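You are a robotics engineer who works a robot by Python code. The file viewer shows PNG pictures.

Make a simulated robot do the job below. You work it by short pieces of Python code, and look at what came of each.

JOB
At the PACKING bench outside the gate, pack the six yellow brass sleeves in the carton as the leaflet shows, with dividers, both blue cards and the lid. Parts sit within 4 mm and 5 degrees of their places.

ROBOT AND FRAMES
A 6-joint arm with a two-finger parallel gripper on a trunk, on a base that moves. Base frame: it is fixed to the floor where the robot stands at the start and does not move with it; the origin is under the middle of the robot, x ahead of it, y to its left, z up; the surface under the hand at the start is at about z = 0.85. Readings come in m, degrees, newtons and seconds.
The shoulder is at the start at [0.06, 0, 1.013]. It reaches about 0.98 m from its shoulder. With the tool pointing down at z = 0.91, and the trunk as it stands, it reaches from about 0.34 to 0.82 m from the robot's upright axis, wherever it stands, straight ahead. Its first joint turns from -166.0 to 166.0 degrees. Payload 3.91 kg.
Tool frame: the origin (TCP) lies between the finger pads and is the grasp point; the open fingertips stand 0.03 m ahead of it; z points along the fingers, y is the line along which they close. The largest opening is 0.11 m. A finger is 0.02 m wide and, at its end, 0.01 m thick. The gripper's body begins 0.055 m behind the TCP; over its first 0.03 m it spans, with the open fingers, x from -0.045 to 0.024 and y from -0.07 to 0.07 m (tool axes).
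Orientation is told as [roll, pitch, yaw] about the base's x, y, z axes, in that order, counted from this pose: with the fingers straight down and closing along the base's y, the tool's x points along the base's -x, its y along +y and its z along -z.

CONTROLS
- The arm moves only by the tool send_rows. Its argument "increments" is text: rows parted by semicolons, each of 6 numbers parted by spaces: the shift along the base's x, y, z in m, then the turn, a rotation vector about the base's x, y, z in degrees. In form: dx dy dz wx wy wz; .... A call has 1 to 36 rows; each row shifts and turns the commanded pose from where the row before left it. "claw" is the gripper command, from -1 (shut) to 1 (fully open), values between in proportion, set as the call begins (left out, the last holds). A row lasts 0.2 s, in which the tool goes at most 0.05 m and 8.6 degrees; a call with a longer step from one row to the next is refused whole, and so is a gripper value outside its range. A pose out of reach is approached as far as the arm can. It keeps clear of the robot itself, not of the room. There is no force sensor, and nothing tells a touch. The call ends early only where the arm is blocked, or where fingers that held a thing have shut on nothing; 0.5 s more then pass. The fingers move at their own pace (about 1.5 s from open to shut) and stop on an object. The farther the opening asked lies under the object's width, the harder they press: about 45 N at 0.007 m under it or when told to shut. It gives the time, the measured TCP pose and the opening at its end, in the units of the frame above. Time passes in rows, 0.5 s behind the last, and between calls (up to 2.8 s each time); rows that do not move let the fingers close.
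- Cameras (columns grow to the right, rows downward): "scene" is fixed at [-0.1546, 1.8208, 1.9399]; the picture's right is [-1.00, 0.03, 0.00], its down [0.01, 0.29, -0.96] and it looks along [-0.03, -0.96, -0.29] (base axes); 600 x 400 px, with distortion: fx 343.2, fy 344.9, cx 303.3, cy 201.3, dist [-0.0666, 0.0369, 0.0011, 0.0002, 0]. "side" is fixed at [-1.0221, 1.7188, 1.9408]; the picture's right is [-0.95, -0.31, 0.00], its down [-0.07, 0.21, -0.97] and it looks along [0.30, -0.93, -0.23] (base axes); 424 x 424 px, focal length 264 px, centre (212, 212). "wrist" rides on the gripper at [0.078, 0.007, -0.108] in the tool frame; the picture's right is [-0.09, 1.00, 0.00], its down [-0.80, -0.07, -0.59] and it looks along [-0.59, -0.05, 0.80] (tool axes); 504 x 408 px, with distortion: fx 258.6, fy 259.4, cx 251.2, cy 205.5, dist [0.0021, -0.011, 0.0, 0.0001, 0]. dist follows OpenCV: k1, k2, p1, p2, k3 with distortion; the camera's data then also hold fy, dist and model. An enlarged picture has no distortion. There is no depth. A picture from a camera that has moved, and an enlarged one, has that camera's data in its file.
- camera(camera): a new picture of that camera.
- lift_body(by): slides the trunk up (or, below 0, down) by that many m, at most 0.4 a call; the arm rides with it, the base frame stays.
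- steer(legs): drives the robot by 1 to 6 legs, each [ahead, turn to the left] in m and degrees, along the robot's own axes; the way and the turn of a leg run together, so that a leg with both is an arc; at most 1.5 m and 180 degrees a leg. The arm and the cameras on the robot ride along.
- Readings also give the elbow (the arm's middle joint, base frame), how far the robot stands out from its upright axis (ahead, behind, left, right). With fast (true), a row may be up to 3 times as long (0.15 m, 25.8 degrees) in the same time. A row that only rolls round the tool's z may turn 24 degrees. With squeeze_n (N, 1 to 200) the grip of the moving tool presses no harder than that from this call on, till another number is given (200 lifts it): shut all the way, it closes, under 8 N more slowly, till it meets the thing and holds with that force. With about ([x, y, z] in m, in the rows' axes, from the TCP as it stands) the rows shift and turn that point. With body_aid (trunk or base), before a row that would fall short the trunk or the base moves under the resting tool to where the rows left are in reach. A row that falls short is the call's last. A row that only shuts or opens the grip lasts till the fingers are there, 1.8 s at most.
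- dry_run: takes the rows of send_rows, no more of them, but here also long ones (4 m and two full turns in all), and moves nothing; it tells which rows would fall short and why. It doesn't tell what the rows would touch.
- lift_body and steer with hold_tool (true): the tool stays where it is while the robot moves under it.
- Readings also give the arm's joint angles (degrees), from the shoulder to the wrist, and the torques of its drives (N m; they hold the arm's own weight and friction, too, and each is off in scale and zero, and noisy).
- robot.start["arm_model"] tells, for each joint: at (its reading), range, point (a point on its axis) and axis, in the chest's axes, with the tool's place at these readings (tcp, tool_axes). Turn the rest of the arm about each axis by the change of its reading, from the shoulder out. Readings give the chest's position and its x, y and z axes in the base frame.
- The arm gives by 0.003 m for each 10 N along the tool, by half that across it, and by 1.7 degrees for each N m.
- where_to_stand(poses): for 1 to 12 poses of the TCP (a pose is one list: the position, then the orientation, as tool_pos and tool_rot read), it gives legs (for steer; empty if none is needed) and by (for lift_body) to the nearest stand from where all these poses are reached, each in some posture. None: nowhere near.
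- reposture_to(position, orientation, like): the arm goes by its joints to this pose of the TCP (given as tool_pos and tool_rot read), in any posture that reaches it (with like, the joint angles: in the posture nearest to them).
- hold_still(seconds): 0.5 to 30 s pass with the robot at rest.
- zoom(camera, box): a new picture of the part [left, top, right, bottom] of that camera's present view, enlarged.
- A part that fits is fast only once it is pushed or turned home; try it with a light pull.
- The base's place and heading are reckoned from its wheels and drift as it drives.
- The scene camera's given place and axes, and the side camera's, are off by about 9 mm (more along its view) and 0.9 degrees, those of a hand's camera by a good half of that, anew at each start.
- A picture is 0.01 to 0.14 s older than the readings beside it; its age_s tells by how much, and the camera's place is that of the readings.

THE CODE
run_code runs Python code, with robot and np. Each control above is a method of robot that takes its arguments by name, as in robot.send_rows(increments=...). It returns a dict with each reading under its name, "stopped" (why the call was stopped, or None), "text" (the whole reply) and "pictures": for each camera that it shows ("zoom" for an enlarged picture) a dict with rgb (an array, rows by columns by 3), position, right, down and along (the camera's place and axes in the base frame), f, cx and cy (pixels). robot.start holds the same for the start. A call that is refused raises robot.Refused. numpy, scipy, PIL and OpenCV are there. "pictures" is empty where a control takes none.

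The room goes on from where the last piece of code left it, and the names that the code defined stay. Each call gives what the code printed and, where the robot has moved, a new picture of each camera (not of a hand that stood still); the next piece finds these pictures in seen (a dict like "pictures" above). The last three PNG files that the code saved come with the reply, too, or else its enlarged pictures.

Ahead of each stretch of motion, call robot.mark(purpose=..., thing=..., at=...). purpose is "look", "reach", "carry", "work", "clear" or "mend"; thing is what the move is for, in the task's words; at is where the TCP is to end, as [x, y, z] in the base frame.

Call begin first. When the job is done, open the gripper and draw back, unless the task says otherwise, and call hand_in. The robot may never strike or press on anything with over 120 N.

Request:
begin()

```text
The code runs in /workdir/runs/start0.
time_s: 0.0
tool_pos: [0.4452, 0.0042, 1.1837]
tool_rot: [0.0, 0.0, 0.1]
finger_gap: 0.1101
joint angles: [-0.7, -3.4, 0.0, 103.1, 0.0, 80.3, 0.7]
joint torques: [-0.05, -8.92, -0.3, -9.65, 0.04, -0.02, -0.09]
elbow: [0.0755, -0.0016, 1.4168]
trunk travel left (down, up): [-0.438, 0.172]
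robot x, y, heading: [0.0006, 0.0022, -0.0]
stands out: [0.49, 0.26, 0.263, 0.263]
chest position: [0.0001, -0.0015, 1.0116]
chest axes: [[1.0, 0.0, -0.0001], [0.0, 1.0, 0.0], [0.0001, 0.0, 1.0]]
at 0 s; pictures: scene, wrist, side
```

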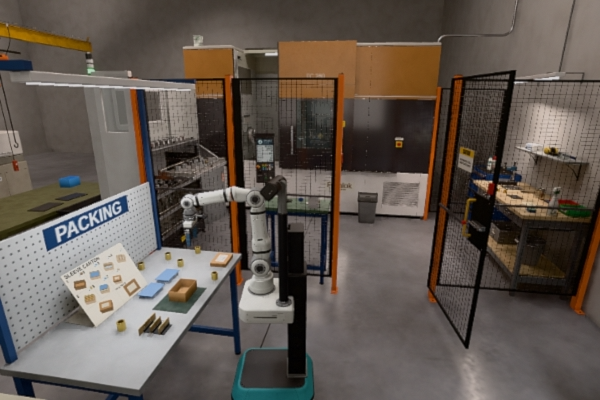

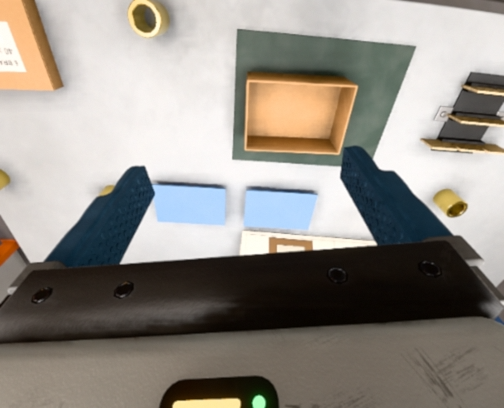

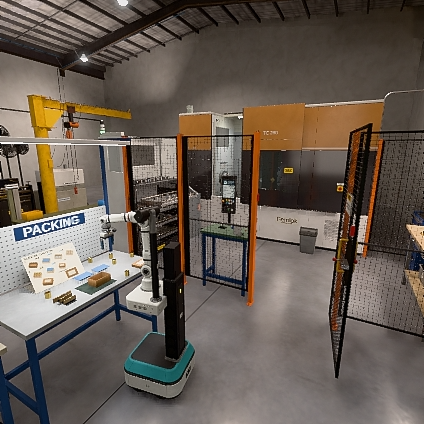

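```python
print(robot.start.keys())
print(robot.start['arm_model'])
from PIL import Image
def save(p,name):
    Image.fromarray(p['rgb']).save(name)
z=robot.zoom(camera='scene',box=[55,235,155,335]); print(z['text']); print({k:v for k,v in z['pictures']['zoom'].items() if k!='rgb'}, z['pictures']['zoom']['rgb'].shape)
save(z['pictures']['zoom'],'a.png')
z=robot.zoom(camera='scene',box=[100,230,250,350]);save(z['pictures']['zoom'],'b.png')
z=robot.zoom(camera='side',box=[15,235,90,300]);save(z['pictures']['zoom'],'c.png')
```

```text
dict_keys(['stopped', 'text', 'time_s', 'tool_pos', 'tool_rot', 'finger_gap', 'joint angles', 'joint torques', 'elbow', 'trunk travel left (down, up)', 'robot x, y, heading', 'stands out', 'chest position', 'chest axes', 'pictures', 'arm_model'])
{'at': [-0.72, -3.39, 0.0, 103.13, -0.01, 80.26, 0.73], 'range': [[-164.0, 164.0], [-84.0, 118.0], [0.0, 0.0], [2.0, 147.0], [-164.0, 164.0], [-115.0, 115.0], [-172.0, 172.0]], 'point': [[0.06, 0.0, -0.1598], [0.0599, 0.0, 0.0002], [0.0528, -0.0001, 0.1199], [0.074, 0.0001, 0.4017], [0.1971, 0.0017, 0.4189], [0.4451, 0.0048, 0.3764], [0.4451, 0.0048, 0.3064]], 'axis': [[0.0001, 0.0, -1.0], [-0.0126, 0.9999, 0.0], [0.0, 0.0, 0.0], [-0.0126, 0.9999, 0.0], [0.9855, 0.0125, -0.1691], [-0.0127, 0.9999, -0.0001], [0.0001, -0.0001, -1.0]], 'slides': [False, False, False, False, False, False, False], 'tcp': [0.4451, 0.0048, 0.1714], 'tool_axes': [[-1.0, 0.0001, -0.0001], [0.0001, 1.0, -0.0001], [0.0001, -0.0001, -1.0]]}
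3.85 times; it has an f, cx and cy of its own
{'position': array([-0.1546,  1.8208,  1.9399]), 'right': array([-0.9996,  0.0288,  0.    ]), 'down': array([ 0.0083,  0.2895, -0.9571]), 'along': array([-0.0275, -0.9567, -0.2896]), 'f': 1321.2, 'cx': 1080.5, 'cy': -130.4, 'age_s': 0.061} (396, 600, 3)
at 0 s; pictures: a.png, b.png, c.png
```

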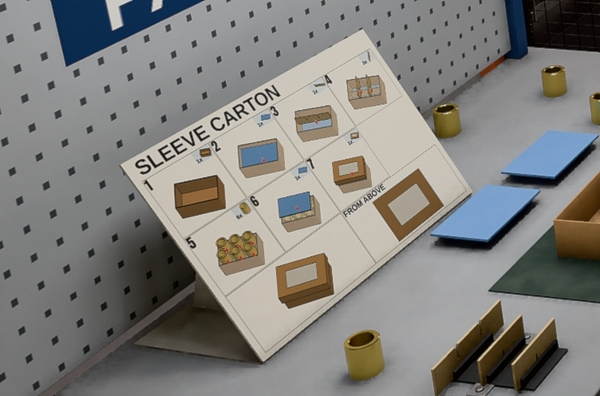

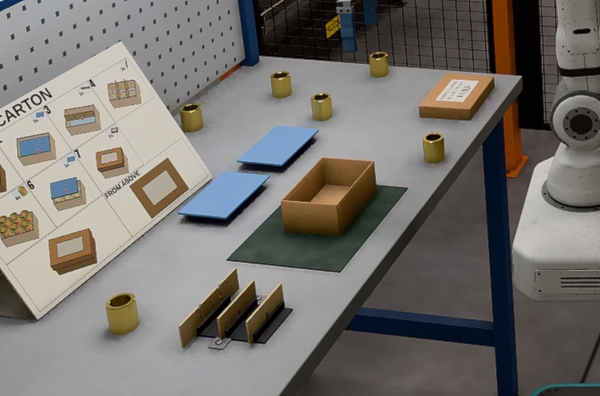

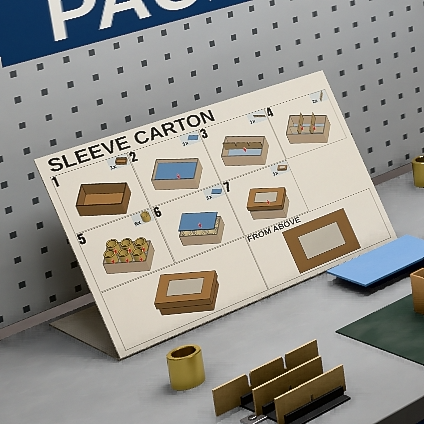

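```python
def zs(cam,box,name,up=2):
    z=robot.zoom(camera=cam,box=box); p=z['pictures']['zoom']
    im=Image.fromarray(p['rgb']); im=im.resize((im.width*up,im.height*up),Image.LANCZOS); im.save(name); print(z['text'])
    return p
p1=zs('side',[35,245,79,289],'a.png')
p2=zs('scene',[85,245,135,285],'b.png')
p3=zs('side',[45,280,89,324],'c.png')
```

```text
9.64 times; it has an f, cx and cy of its own
9.64 times; it has an f, cx and cy of its own
9.64 times; it has an f, cx and cy of its own
at 0 s; pictures: a.png, b.png, c.png
```

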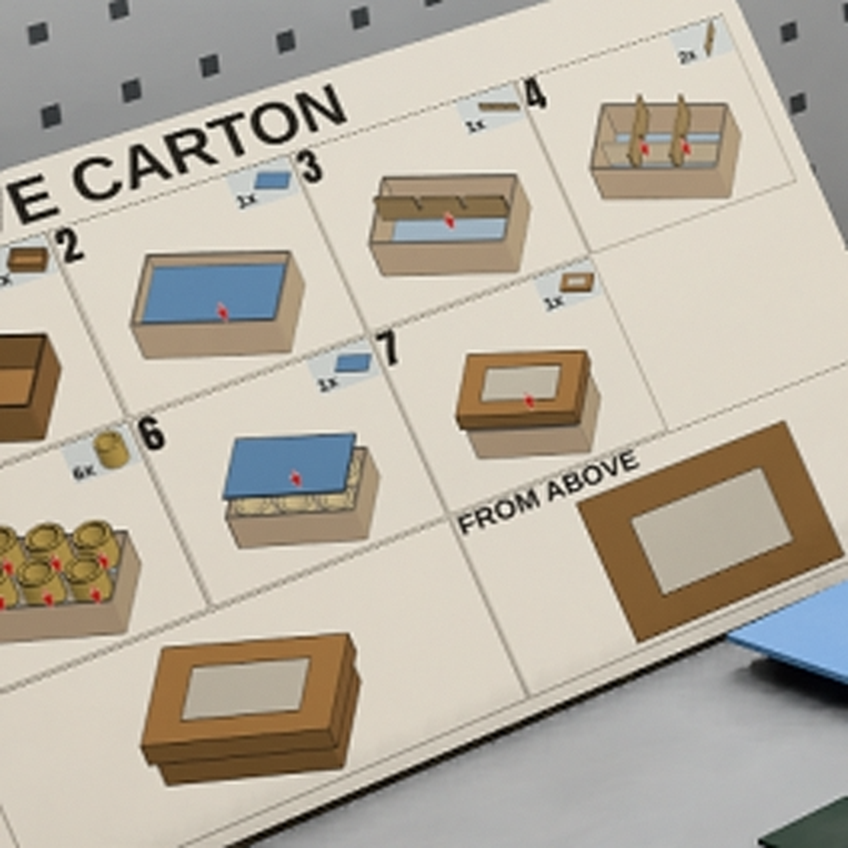

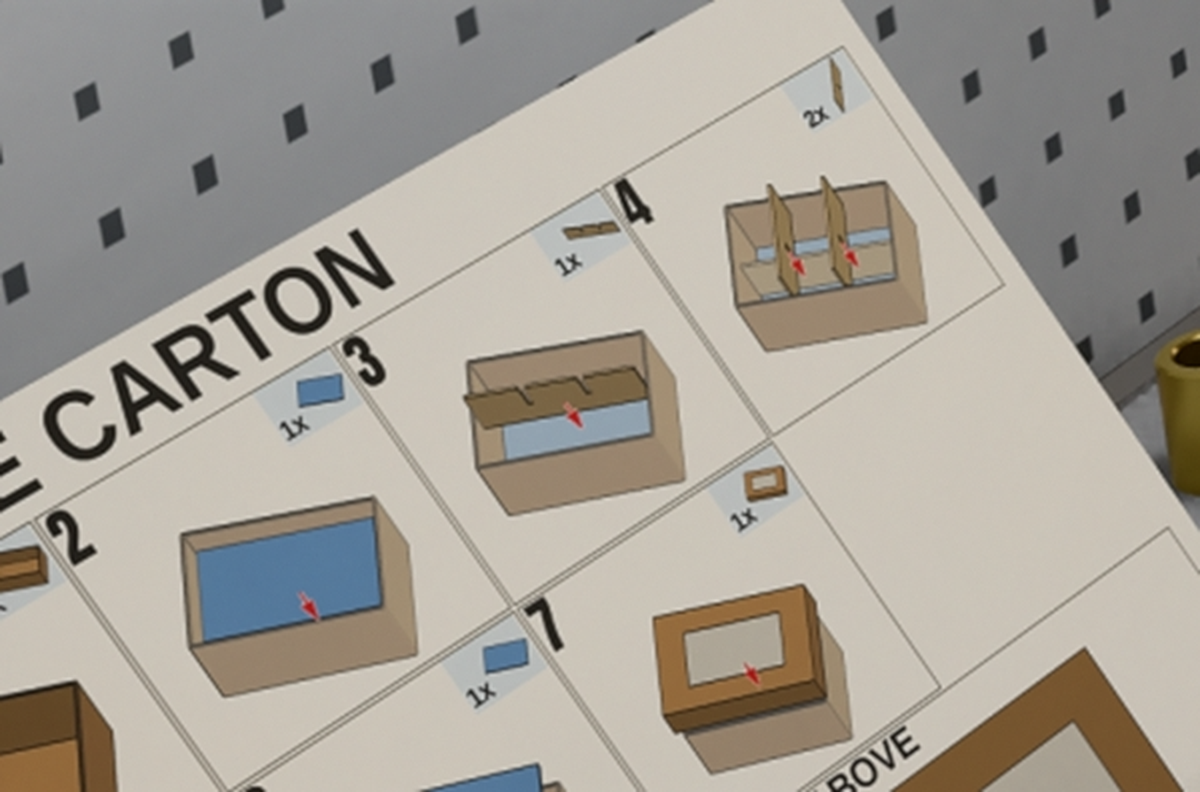

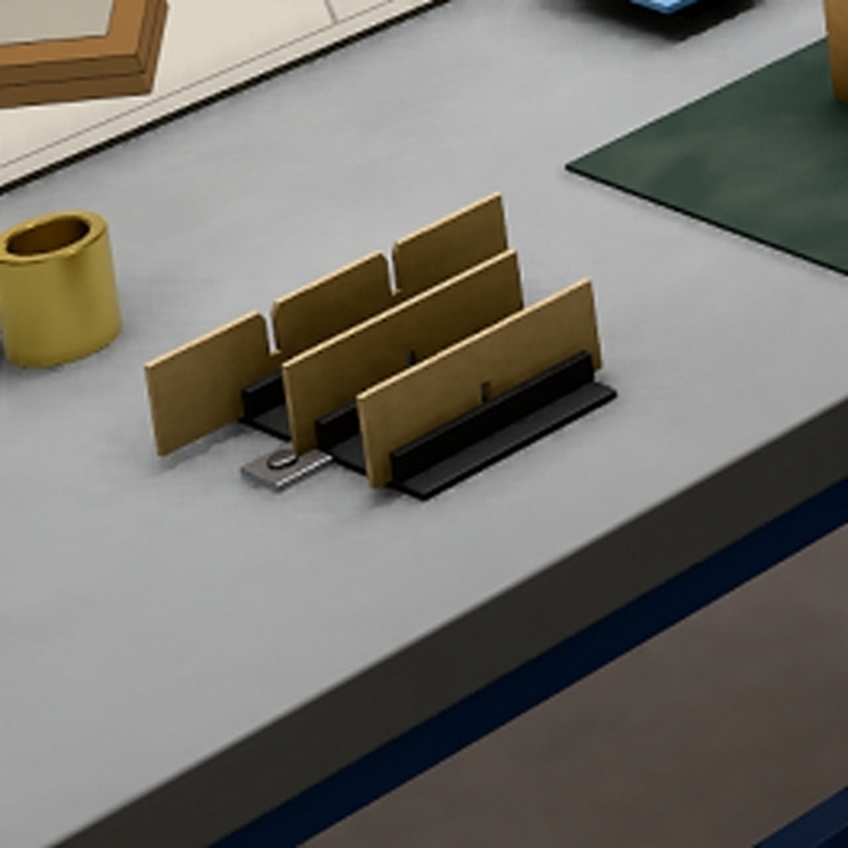

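```python
w0=robot.camera(camera='wrist')['pictures']['wrist']; print({k:v for k,v in w0.items() if k!='rgb'})
wc=zs('wrist',[220,45,380,175],'a.png'); print({k:v for k,v in wc.items() if k!='rgb'},wc['rgb'].shape)
wb=zs('wrist',[140,135,330,275],'b.png')
wd=zs('wrist',[384,60,504,170],'c.png')
```

```text
{'position': array([0.3672, 0.0109, 1.2924]), 'right': array([ 8.840e-02,  9.961e-01, -1.000e-04]), 'down': array([ 0.8002, -0.0709,  0.5955]), 'along': array([ 0.5931, -0.0526, -0.8034]), 'f': 258.6, 'cx': 251.2, 'cy': 205.5, 'fy': 259.4, 'dist': array([ 0.0021, -0.011 ,  0.    ,  0.0001,  0.    ]), 'model': 'radial', 'age_s': 0.036}
3.14 times; it has an f, cx and cy of its own
{'position': array([0.3672, 0.0109, 1.2924]), 'right': array([ 8.840e-02,  9.961e-01, -1.000e-04]), 'down': array([ 0.8002, -0.0709,  0.5955]), 'along': array([ 0.5931, -0.0526, -0.8034]), 'f': 811.6, 'cx': 98.2, 'cy': 503.7, 'age_s': 0.036} (408, 504, 3)
2.65 times; it has an f, cx and cy of its own
3.65 times; it has an f, cx and cy of its own
at 0 s; pictures: a.png, b.png, c.png
```

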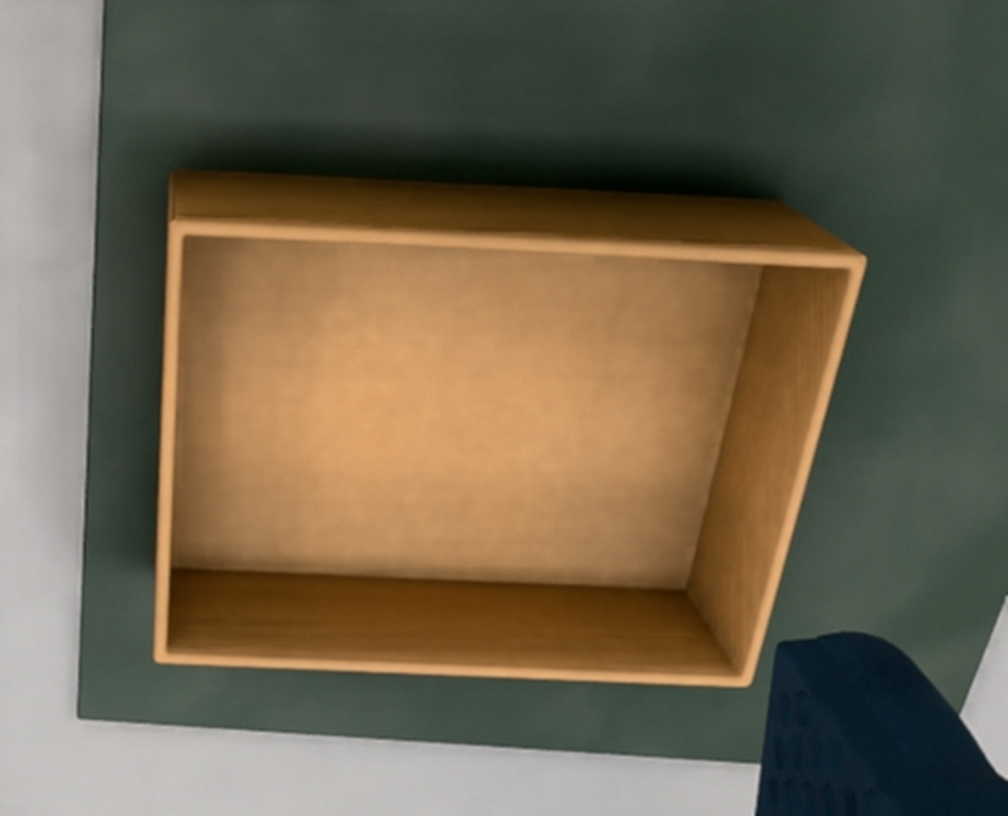

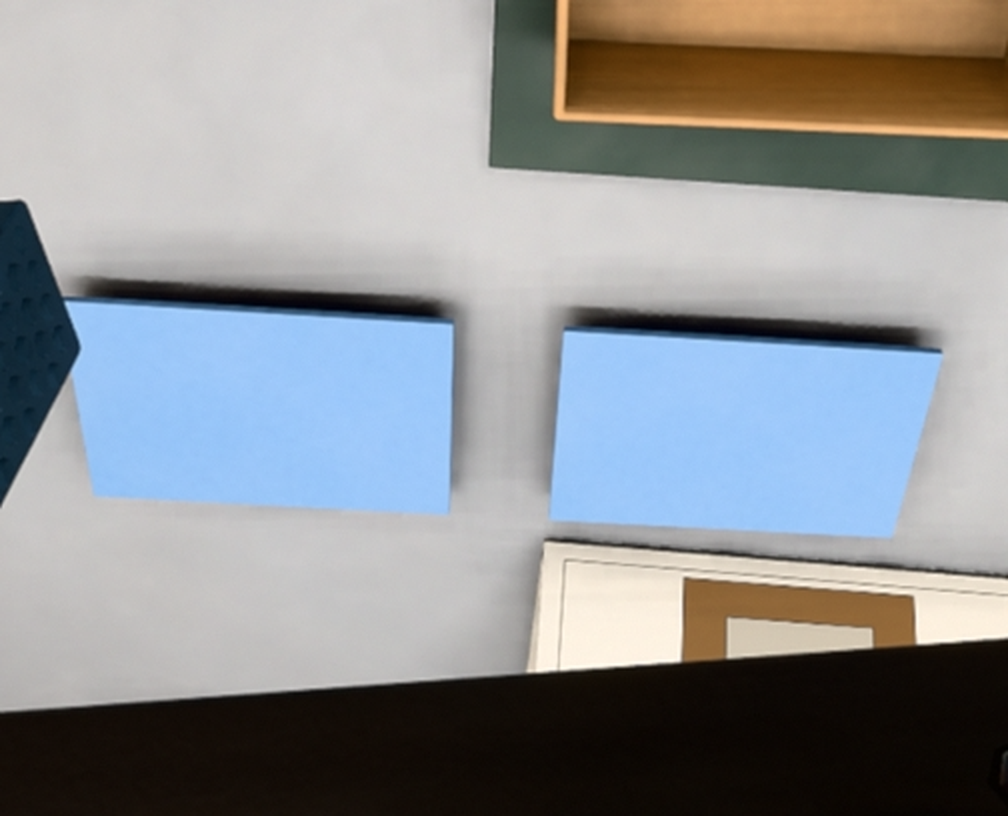

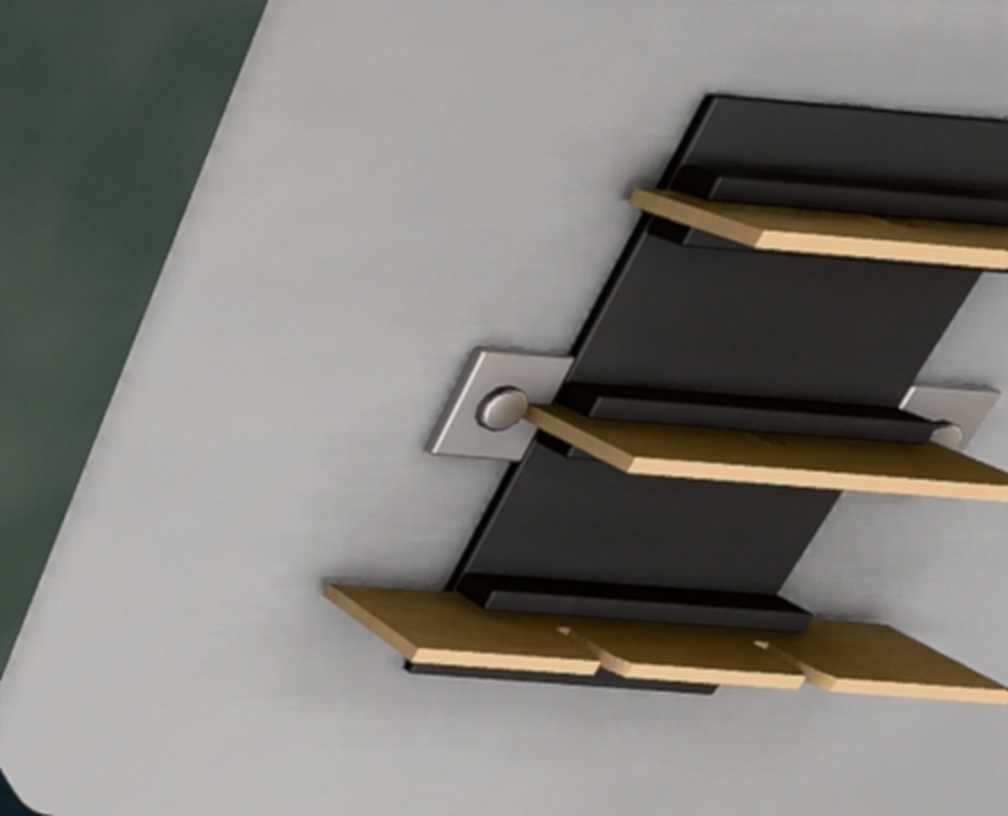

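```python
import cv2
np.set_printoptions(precision=4,suppress=True)
def ray(p,u,v,up=1):
    u=(u+0.5)/up-0.5; v=(v+0.5)/up-0.5
    f=p['f']; fy=p.get('fy',f)
    if 'dist' in p and p['dist'] is not None:
        K=np.array([[f,0,p['cx']],[0,fy,p['cy']],[0,0,1.]])
        x,y=cv2.undistortPoints(np.array([[[u,v]]],float),K,np.array(p['dist'],float))[0,0]
    else:
        x=(u-p['cx'])/f; y=(v-p['cy'])/fy
    d=np.array(p['along'])+x*np.array(p['right'])+y*np.array(p['down'])
    return np.array(p['position']),d/np.linalg.norm(d)
def hit(p,u,v,z,up=1):
    o,d=ray(p,u,v,up); return o+d*(z-o[2])/d[2]
def proj(p,X,up=1):
    X=np.atleast_2d(X)-p['position']
    c=np.stack([X@p['right'],X@p['down'],X@p['along']],1)
    x=c[:,0]/c[:,2]; y=c[:,1]/c[:,2]
    if 'dist' in p and p['dist'] is not None:
        k1,k2,p1,p2,k3=p['dist']; r=x*x+y*y; s=1+k1*r+k2*r*r+k3*r**3
        x,y=x*s+2*p1*x*y+p2*(r+2*x*x), y*s+p1*(r+2*y*y)+2*p2*x*y
    uv=np.stack([p['f']*x+p['cx'],p.get('fy',p['f'])*y+p['cy']],1)
    return (uv+0.5)*up-0.5
def tri(rays):
    A=np.zeros((3,3));b=np.zeros(3)
    for o,d in rays:
        M=np.eye(3)-np.outer(d,d);A+=M;b+=M@o
    X=np.linalg.solve(A,b)
    return X,[float(np.linalg.norm(np.cross(X-o,d))) for o,d in rays]
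for z in (0.85,0.90,0.91):
    print(z,[hit(wc,u,v,z,2) for u,v in [(171,220),(866,255),(750,686),(155,661)]])
print('bottom',[hit(wc,u,v,0.852,2) for u,v in [(174,170),(778,200),(688,590)]])
for z in (0.85,0.865):
  print('cardA',[hit(wb,u,v,z,2) for u,v in [(565,330),(941,353),(893,537),(551,519)]])
  print('cardB',[hit(wb,u,v,z,2) for u,v in [(66,301),(454,324),(449,514),(95,495)]])
sc=zs('scene',[160,270,210,310],'a.png')
sb=zs('scene',[130,260,185,303],'b.png')
sd=zs('side',[70,255,120,305],'c.png')
```

```text
0.85 [array([ 0.4495, -0.0029,  0.85  ]), array([0.4731, 0.1711, 0.85  ]), array([0.5902, 0.1553, 0.85  ]), array([ 0.5668, -0.0191,  0.85  ])]
0.9 [array([ 0.4402, -0.0013,  0.9   ]), array([0.4611, 0.153 , 0.9   ]), array([0.565, 0.139, 0.9  ]), array([ 0.5442, -0.0157,  0.9   ])]
0.91 [array([ 0.4384, -0.001 ,  0.91  ]), array([0.4587, 0.1493, 0.91  ]), array([0.56  , 0.1358, 0.91  ]), array([ 0.5397, -0.0151,  0.91  ])]
bottom [array([ 0.4381, -0.001 ,  0.852 ]), array([0.4579, 0.1468, 0.852 ]), array([0.5577, 0.1338, 0.852 ])]
cardA [array([ 0.6542, -0.0243,  0.85  ]), array([0.6777, 0.1204, 0.85  ]), array([0.7724, 0.1059, 0.85  ]), array([ 0.7492, -0.0398,  0.85  ])]
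cardB [array([ 0.6244, -0.2114,  0.85  ]), array([ 0.6477, -0.0664,  0.85  ]), array([ 0.7426, -0.0827,  0.85  ]), array([ 0.719 , -0.2294,  0.85  ])]
cardA [array([ 0.6444, -0.0231,  0.865 ]), array([0.6672, 0.1167, 0.865 ]), array([0.7587, 0.1026, 0.865 ]), array([ 0.7363, -0.0381,  0.865 ])]
cardB [array([ 0.6157, -0.2038,  0.865 ]), array([ 0.6382, -0.0638,  0.865 ]), array([ 0.7299, -0.0795,  0.865 ]), array([ 0.7071, -0.2213,  0.865 ])]
9.66 times; it has an f, cx and cy of its own
8.97 times; it has an f, cx and cy of its own
8.48 times; it has an f, cx and cy of its own
at 0 s; pictures: a.png, b.png, c.png
```

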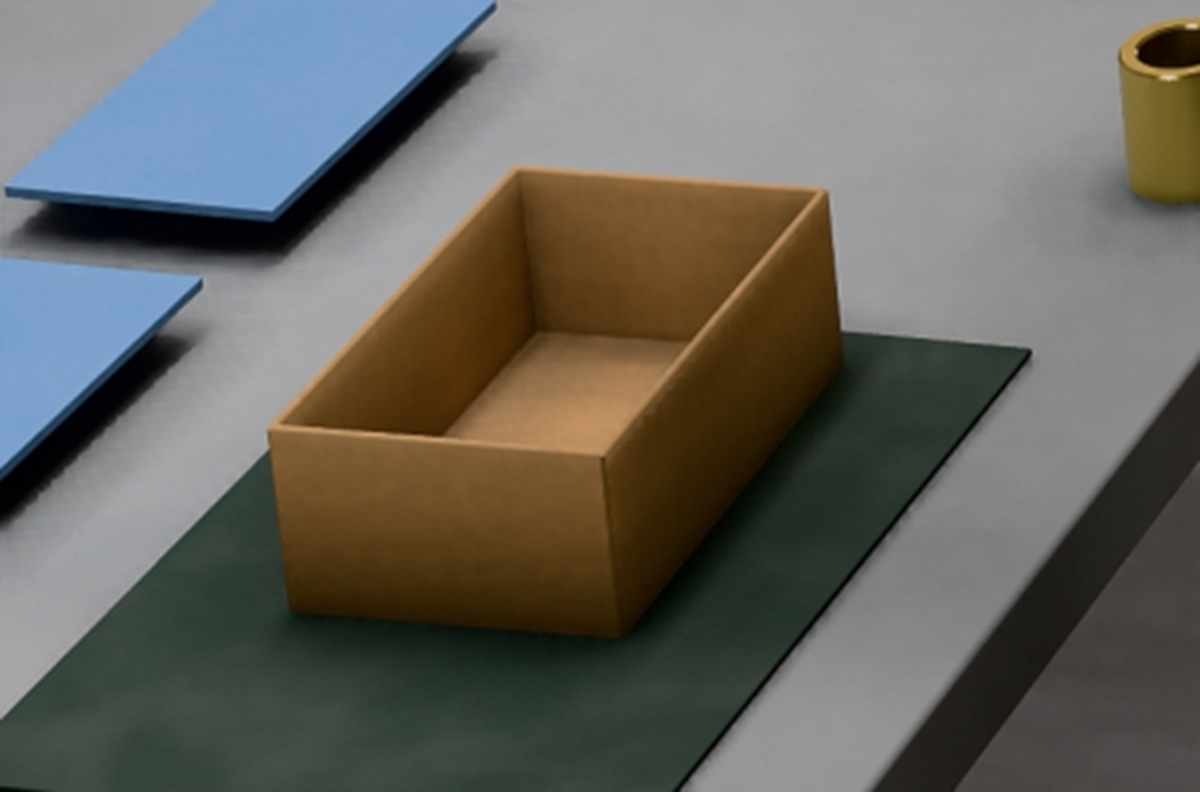

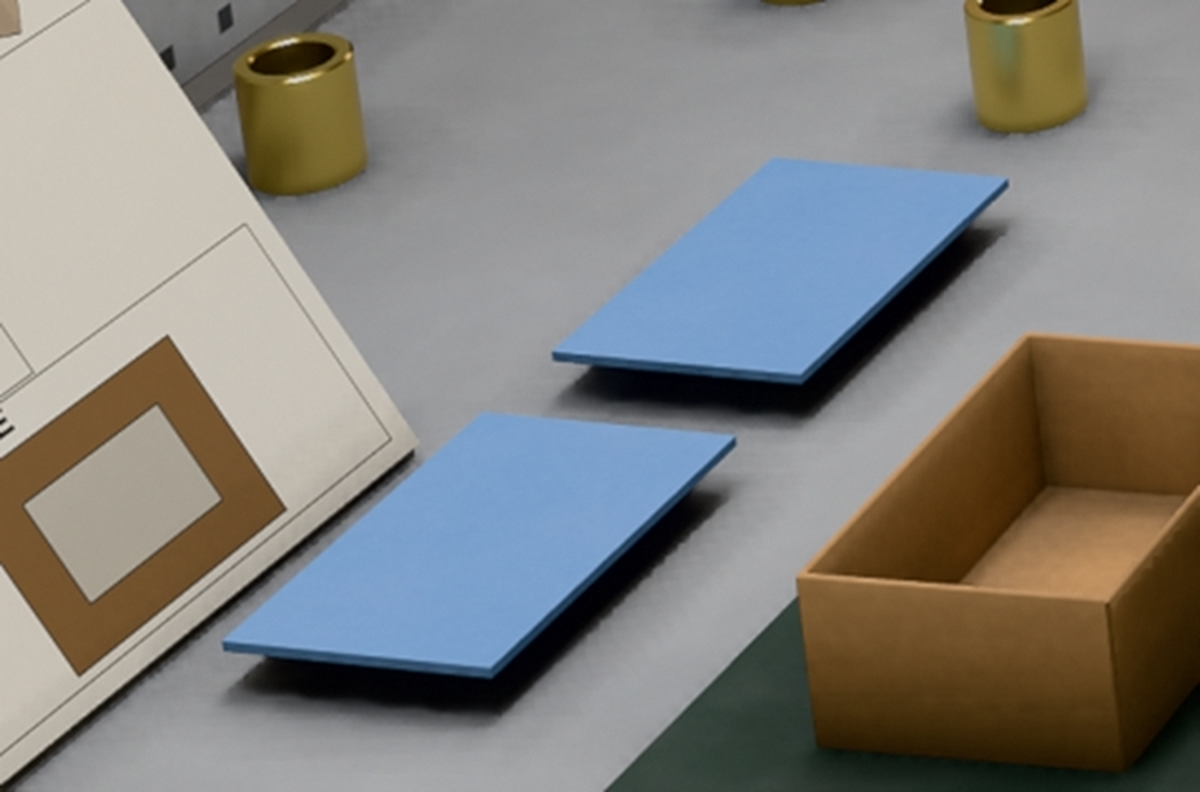

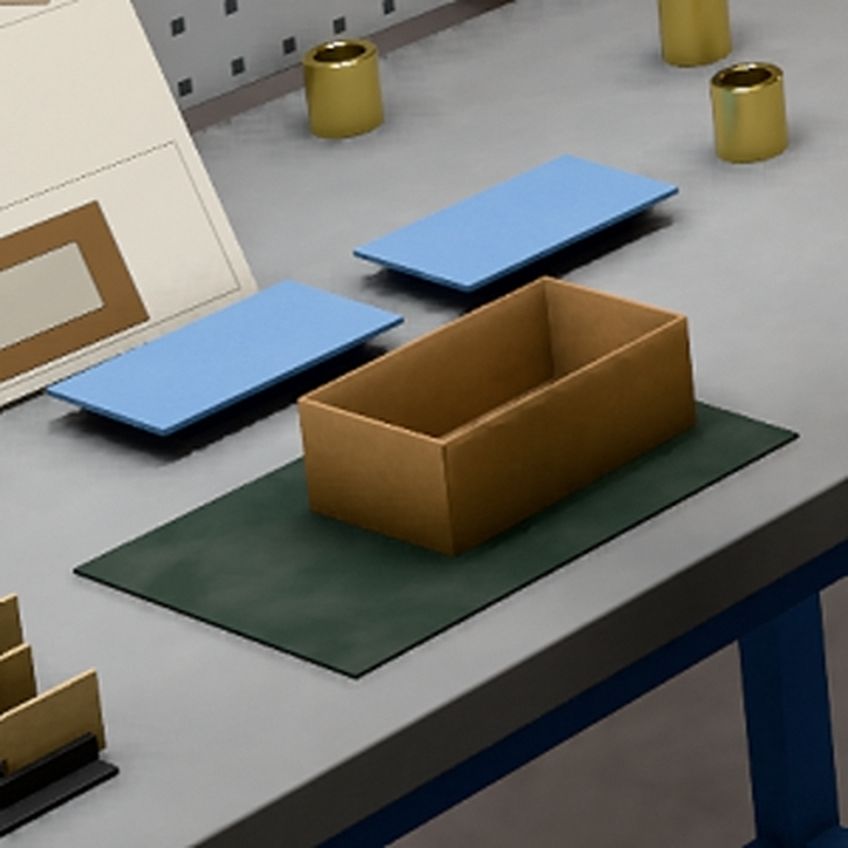

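```python
sl=zs('scene',[190,240,245,280],'a.png')
sg=zs('scene',[160,205,220,252],'b.png')
ws=zs('wrist',[0,0,180,110],'c.png')
```

```text
9.78 times; it has an f, cx and cy of its own
8.37 times; it has an f, cx and cy of its own
2.70 times; it has an f, cx and cy of its own
at 0 s; pictures: a.png, b.png, c.png
```

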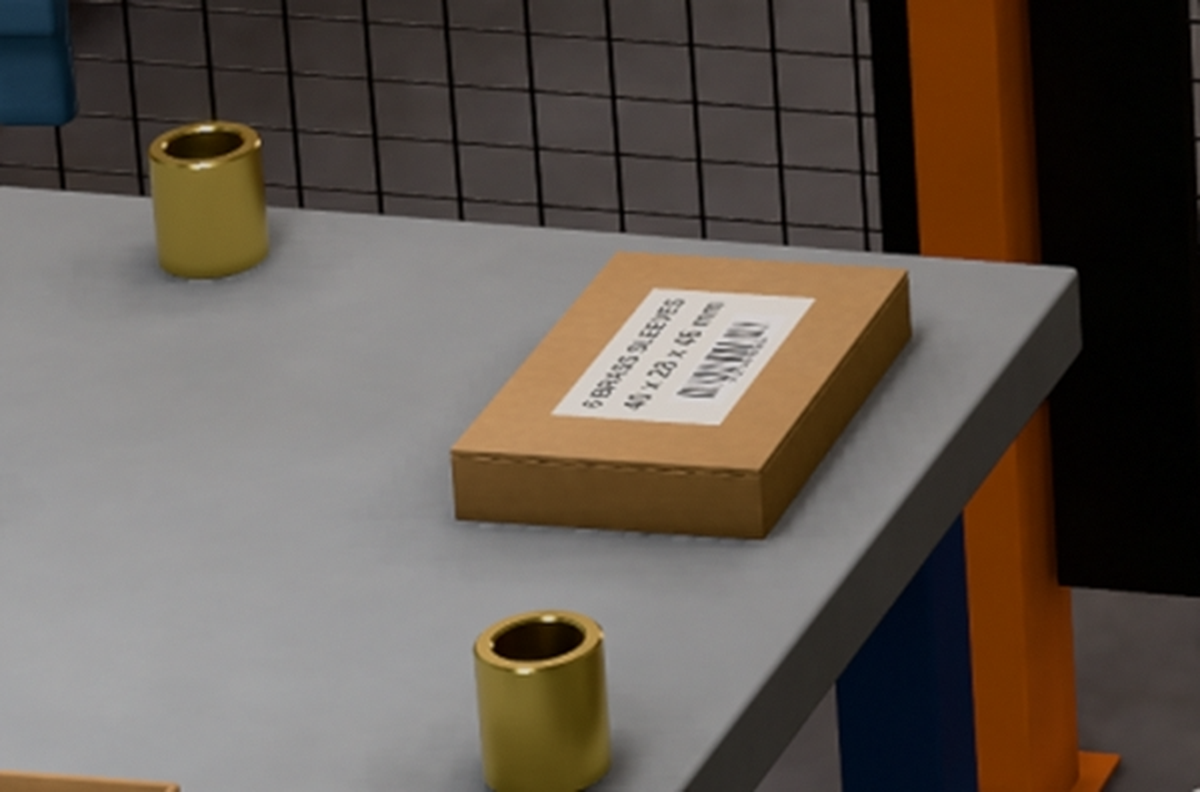

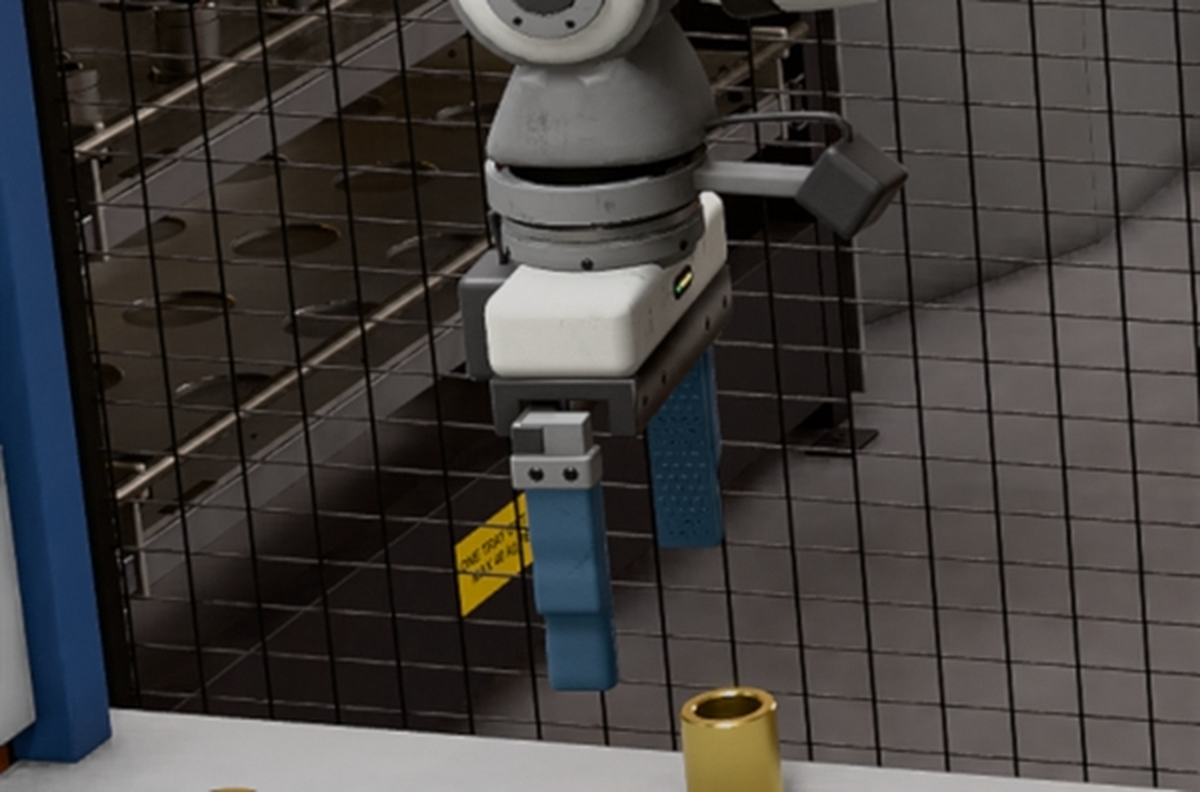

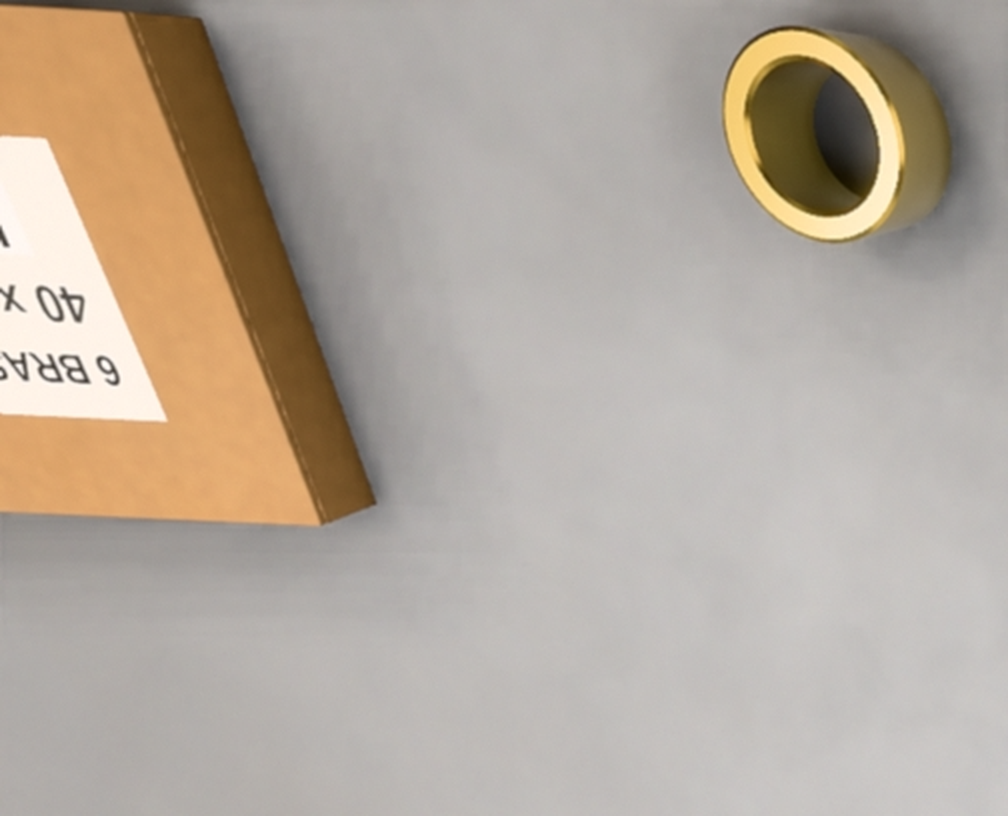

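```python
ss=zs('scene',[130,235,210,280],'a.png')
sr=zs('scene',[110,305,180,345],'b.png')
sg2=zs('side',[85,210,129,254],'c.png')
```

```text
7.27 times; it has an f, cx and cy of its own
8.20 times; it has an f, cx and cy of its own
9.64 times; it has an f, cx and cy of its own
at 0 s; pictures: a.png, b.png, c.png
```

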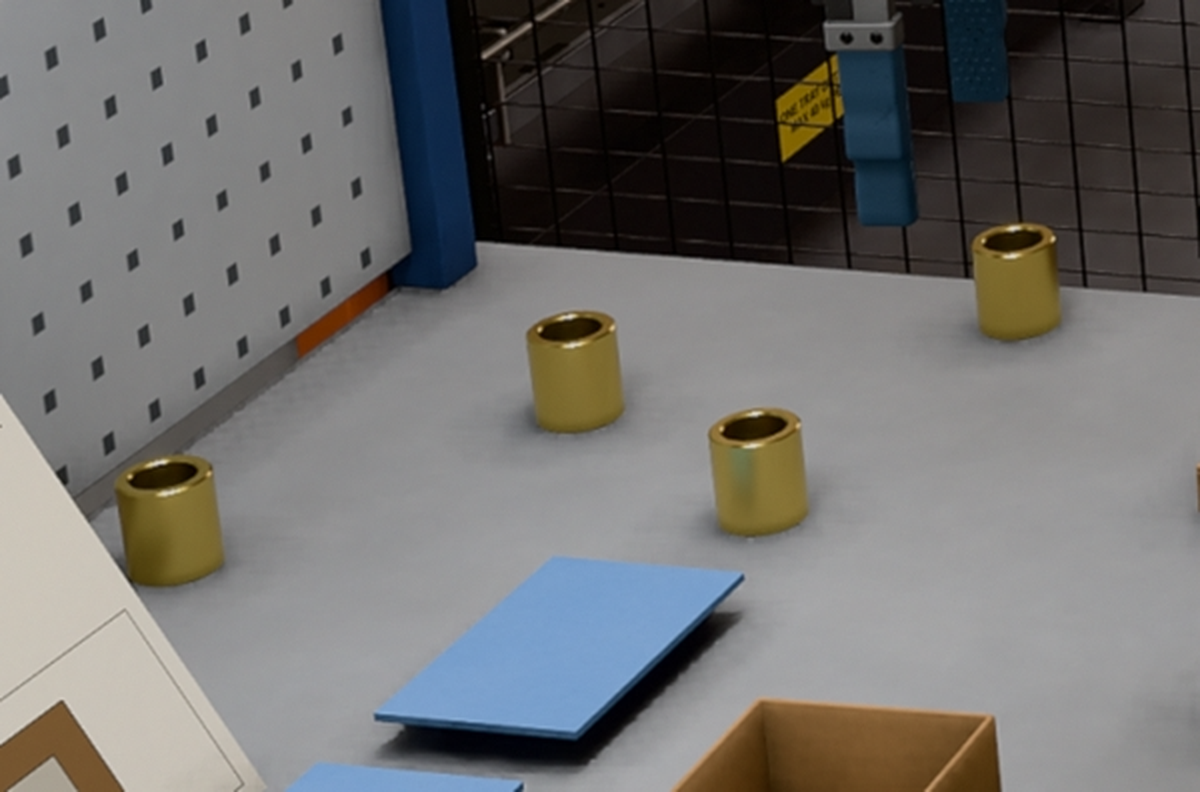

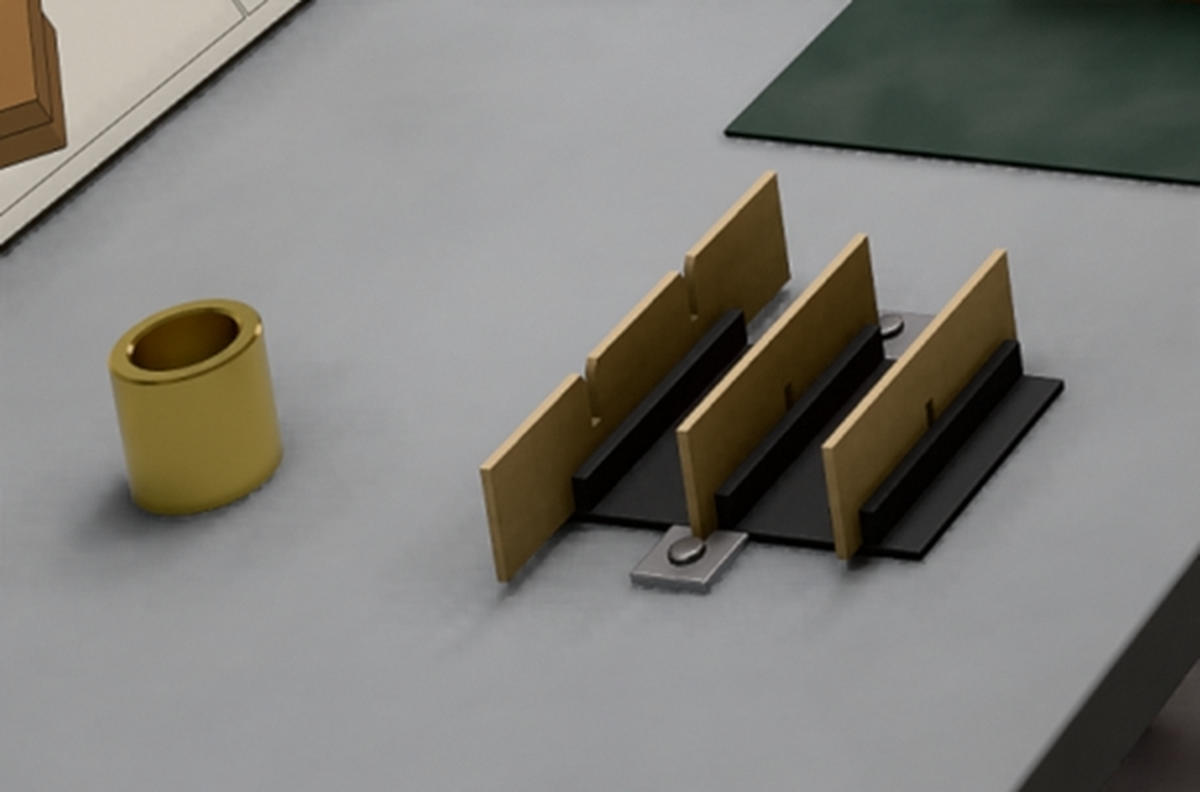

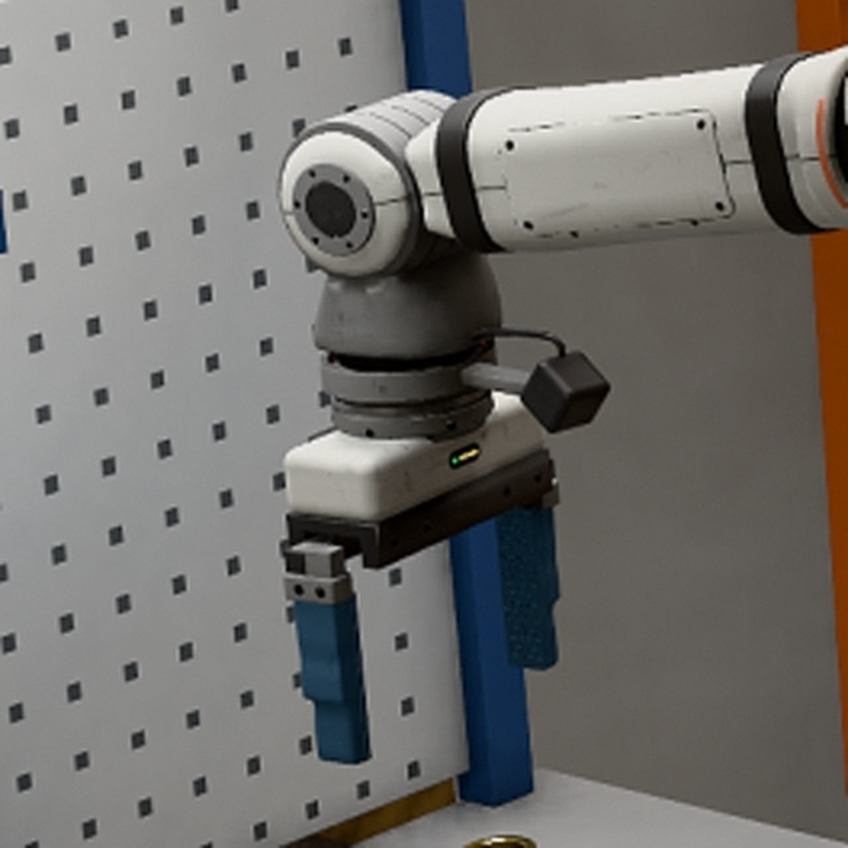

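```python
from scipy.spatial.transform import Rotation as Rot
from scipy.optimize import least_squares
R0=np.diag([-1.,1,-1])
def toolR(rpy): return Rot.from_euler('xyz',rpy,degrees=True).as_matrix()@R0
def rpy_of(R): return Rot.from_matrix(R@R0).as_euler('xyz',degrees=True)
def camR(p):
    M=np.stack([p['right'],p['down'],p['along']],1); U,S,V=np.linalg.svd(M); return U@V
P={};PR={}
def par(n,v,s): P[n]=v; PR[n]=(v,s)
for c,s,a in (('scene',.009,.9),('side',.009,.9),('wrist',.004,.45)):
    for i in range(3): par(f'{c}_t{i}',0,s); par(f'{c}_r{i}',0,np.radians(a))
def fix(p,cam,Q=None):
    Q=Q or P; R=camR(p); q=dict(p)
    q['position']=np.array(p['position'])+R@np.array([Q[f'{cam}_t{i}'] for i in range(3)])
    R=R@Rot.from_rotvec([Q[f'{cam}_r{i}'] for i in range(3)]).as_matrix()
    q['right'],q['down'],q['along']=R.T; return q
par('zt',0.85,0.004)
def addbox(n,x,y,th,w,l,z):
    for k,v,s in (('x',x,1),('y',y,1),('th',np.radians(th),1),('w',w,.1),('l',l,.1),('z',z,.1)): par(n+'_'+k,v,s)
def loc(Q,n,a,b,z):
    c,s=np.cos(Q[n+'_th']),np.sin(Q[n+'_th']); return np.array([Q[n+'_x']+c*a-s*b,Q[n+'_y']+s*a+c*b,z])
def C(n,sx,sy,z=None,dz=0,dims=None):
    d=dims or n
    return lambda Q: loc(Q,n,sx*Q[d+'_w']/2,sy*Q[d+'_l']/2,Q[z or d+'_z']+dz)
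addbox('box',.5,.067,-7.7,.102,.151,.91);addbox('A',.7,.04,-9,.093,.142,.865);addbox('B',.673,-.14,-9,.093,.142,.865)
addbox('mat',.49,.1,-9,.2,.26,.852);addbox('lid',.4,-.35,-9,.108,.157,.873)
OBS=[]
def ob(p,cam,fn,uv,up=2,sig=1.5): OBS.append((p,cam,fn,np.array(uv,float),up,sig))
def obs(p,cam,n,d,up=2,sig=1.5,**k):
    for key,uv in d.items(): ob(p,cam,C(n,*[{'+':1,'-':-1}[ch] for ch in key],**k),uv,up,sig)
obs(wc,'wrist','box',{'--':(171,220),'-+':(866,255),'++':(750,686),'+-':(155,661)})
obs(wc,'wrist','box',{'--':(174,170),'-+':(778,200)},z='mat_z',sig=3)
obs(sc,'scene','box',{'++':(269,429),'-+':(605,458),'--':(828,189),'+-':(516,168)})
obs(sc,'scene','box',{'++':(290,611),'-+':(622,638),'--':(844,362)},z='mat_z')
obs(sd,'side','box',{'++':(299,400),'-+':(444,443),'--':(687,316),'+-':(547,277)})
obs(sd,'side','box',{'++':(310,511),'-+':(454,556),'--':(696,424)},z='mat_z')
obs(wb,'wrist','A',{'--':(565,330),'-+':(941,353),'++':(893,537),'+-':(551,519)})
obs(sb,'scene','A',{'++':(223,643),'-+':(493,669),'--':(736,436),'+-':(481,413)})
obs(sd,'side','A',{'++':(47,390),'-+':(163,431),'--':(403,318),'+-':(291,281)})
obs(wb,'wrist','B',{'-+':(454,324),'++':(449,514),'+-':(95,495)},dims='A')
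obs(sb,'scene','B',{'++':(553,353),'-+':(802,376),'--':(1008,178),'+-':(772,158)},dims='A')
obs(sd,'side','B',{'++':(354,252),'-+':(467,287),'--':(678,188),'+-':(567,155)},dims='A')
obs(wb,'wrist','mat',{'+-':(490,166)});obs(wc,'wrist','mat',{'+-':(78,717)});obs(sc,'scene','mat',{'--':(1031,350)})
obs(sd,'side','mat',{'++':(74,571),'-+':(357,676),'--':(799,434)});obs(sr,'scene','mat',{'++':(725,132)})
obs(w0,'wrist','mat',{'--':(237,29),'-+':(415,46)},up=1,sig=1)
obs(ws,'wrist','lid',{'++':(320,526),'-+':(127,13)});obs(ws,'wrist','lid',{'++':(376,503),'-+':(202,18)},z='zt')
obs(sl,'scene','lid',{'++':(451,450),'-+':(760,472),'--':(907,269),'+-':(617,252)})
obs(sl,'scene','lid',{'++':(456,519),'-+':(764,539),'--':(912,334)},z='zt')
addbox('DL',.59,.37,-9,.003,.142,.89);addbox('D1',.54,.37,-9,.003,.093,.89);addbox('D2',.50,.37,-9,.003,.093,.89)
par('Dbot',.853,.01)
ob(wd,'wrist',C('DL',0,-1),(416,654));ob(wd,'wrist',C('DL',0,-1,z='Dbot'),(326,589))
ob(wd,'wrist',C('D1',0,-1),(632,465));ob(wd,'wrist',C('D1',0,-1,z='Dbot'),(527,410))
ob(wd,'wrist',C('D2',0,-1,dims='D1'),(760,239));ob(wd,'wrist',C('D2',0,-1,z='Dbot',dims='D1'),(633,196))
ob(sr,'scene',C('DL',0,-1),(772,172));ob(sr,'scene',C('DL',0,1),(486,469));ob(sr,'scene',C('DL',0,1,z='Dbot'),(502,581))
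ob(sr,'scene',C('D1',0,-1),(862,235));ob(sr,'scene',C('D1',0,1),(682,431));ob(sr,'scene',C('D1',0,1,z='Dbot'),(698,540))
ob(sr,'scene',C('D2',0,-1,dims='D1'),(1001,250));ob(sr,'scene',C('D2',0,1,dims='D1'),(827,447));ob(sr,'scene',C('D2',0,1,z='Dbot',dims='D1'),(842,559))
def solve(show=True):
    names=list(P)
    def res(x):
        Q=dict(zip(names,x)); r=[]; cache={}
        for p,cam,fn,uv,up,sig in OBS:
            if id(p) not in cache: cache[id(p)]=fix(p,cam,Q)
            r.extend((proj(cache[id(p)],fn(Q),up)[0]-uv)/sig)
        r.extend((Q[n]-PR[n][0])/PR[n][1] for n in names)
        return np.array(r)
    s=least_squares(res,[P[n] for n in names],x_scale=0.001,loss='soft_l1',f_scale=2)
    P.update(zip(names,s.x)); sd_=np.sqrt(np.diag(np.linalg.inv(s.jac.T@s.jac)))
    r=s.fun[:2*len(OBS)].reshape(-1,2); print('rms',np.sqrt((r**2).mean()),[(i,r[i]) for i in range(len(r)) if np.abs(r[i]).max()>2.5])
    if show:
        for n,e in zip(names,sd_):
            k=57.296 if ('_th' in n or '_r' in n) else 1000
            print(f'{n}={P[n]*k:.2f}±{e*k:.2f}',end='; ')
solve()
```

```text
rms 0.6273393102047492 []
scene_t0=-4.58±6.28; scene_r0=0.06±0.09; scene_t1=-3.45±4.53; scene_r1=-0.31±0.20; scene_t2=9.61±6.91; scene_r2=-0.56±0.12; side_t0=7.50±7.31; side_r0=-0.25±0.11; side_t1=-9.11±5.47; side_r1=0.27±0.20; side_t2=-6.27±7.65; side_r2=-0.10±0.15; wrist_t0=1.60±3.99; wrist_r0=0.11±0.14; wrist_t1=-1.13±3.62; wrist_r1=0.10±0.18; wrist_t2=2.61±3.22; wrist_r2=0.79±0.18; zt=850.29±2.90; box_x=498.09±4.18; box_y=70.33±4.14; box_th=-8.39±0.23; box_w=100.22±0.45; box_l=149.57±0.63; box_z=913.19±2.79; A_x=696.41±4.54; A_y=41.39±4.48; A_th=-9.91±0.27; A_w=90.90±0.48; A_l=140.25±0.62; A_z=869.81±2.91; B_x=664.87±4.73; B_y=-136.57±4.71; B_th=-10.02±0.28; B_w=93.00±100.00; B_l=142.00±100.00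; B_z=865.00±100.00; mat_x=503.59±4.18; mat_y=106.53±4.14; mat_th=-10.01±0.25; mat_w=199.60±0.92; mat_l=260.80±1.16; mat_z=853.58±2.86; lid_x=363.26±4.77; lid_y=-356.81±4.90; lid_th=-8.24±0.27; lid_w=109.57±0.53; lid_l=159.35±1.13; lid_z=876.12±2.88; DL_x=586.19±4.15; DL_y=366.94±4.14; DL_th=-10.13±0.34; DL_w=3.00±100.00; DL_l=142.98±0.87; DL_z=892.87±2.87; D1_x=542.00±4.07; D1_y=375.04±4.09; D1_th=-10.14±0.41; D1_w=3.00±100.00; D1_l=93.04±0.67; D1_z=892.85±2.85; D2_x=497.61±4.01; D2_y=382.71±4.04; D2_th=-10.32±0.40; D2_w=3.00±100.00; D2_l=93.00±100.00; D2_z=890.00±100.00; Dbot=855.27±2.91;
at 0 s; pictures: none, as the robot has not moved
```

```python
zS=P['zt']+0.045
S0={'far':hit(fix(ss,'scene'),164,474,zS,2),'b':hit(fix(ss,'scene'),571,327,zS,2),'c':hit(fix(ss,'scene'),755,427,zS,2),'d':hit(fix(ss,'scene'),1014,239,zS,2),
'near':hit(fix(sl,'scene'),539,640,zS,2),'left':hit(fix(sr,'scene'),186,339,zS,2)}
print(hit(fix(ws,'wrist'),813,134,zS,2))
for k,v in S0.items():
    print(k,v,np.hypot(v[0]-.06,v[1]))
    print(robot.where_to_stand(poses=[[v[0],v[1],0.916,0,0,-8],[v[0],v[1],0.98,0,0,-8]])['text'])
f1=zs('wrist',[70,150,170,230],'a.png')
f2=zs('wrist',[325,135,425,215],'b.png')
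sl2=zs('side',[110,245,154,289],'c.png')
```

```text
[ 0.3582 -0.1156  0.8953]
far [ 0.8795 -0.245   0.8953] 0.8552807658282117
legs: [[0.0, -11.3], [0.3824, 0.0], [0.0, 11.3]]
by: -0.2
b [ 0.7524 -0.397   0.8953] 0.7981807281556932
legs: [[0.0, -26.6], [0.3354, 0.0], [0.0, 26.6]]
by: -0.2
c [ 0.6304 -0.2904  0.8953] 0.6400528444327493
legs: [[0.075, 0.0]]
by: 0.0
d [ 0.5691 -0.4977  0.8953] 0.7119517044259754
legs: [[0.0, -45.0], [0.1061, 0.0], [0.0, 45.0]]
by: 0.1
near [ 0.3589 -0.1168  0.8953] 0.32093617794927476
legs: []
by: 0.0
left [0.7105 0.3806 0.8953] 0.7536563421072279
legs: [[0.0, 45.0], [0.2121, 0.0], [0.0, -45.0]]
by: 0.0
5.02 times; it has an f, cx and cy of its own
5.03 times; it has an f, cx and cy of its own
9.64 times; it has an f, cx and cy of its own
at 0 s; pictures: scene, wrist, side, a.png, b.png, c.png
```

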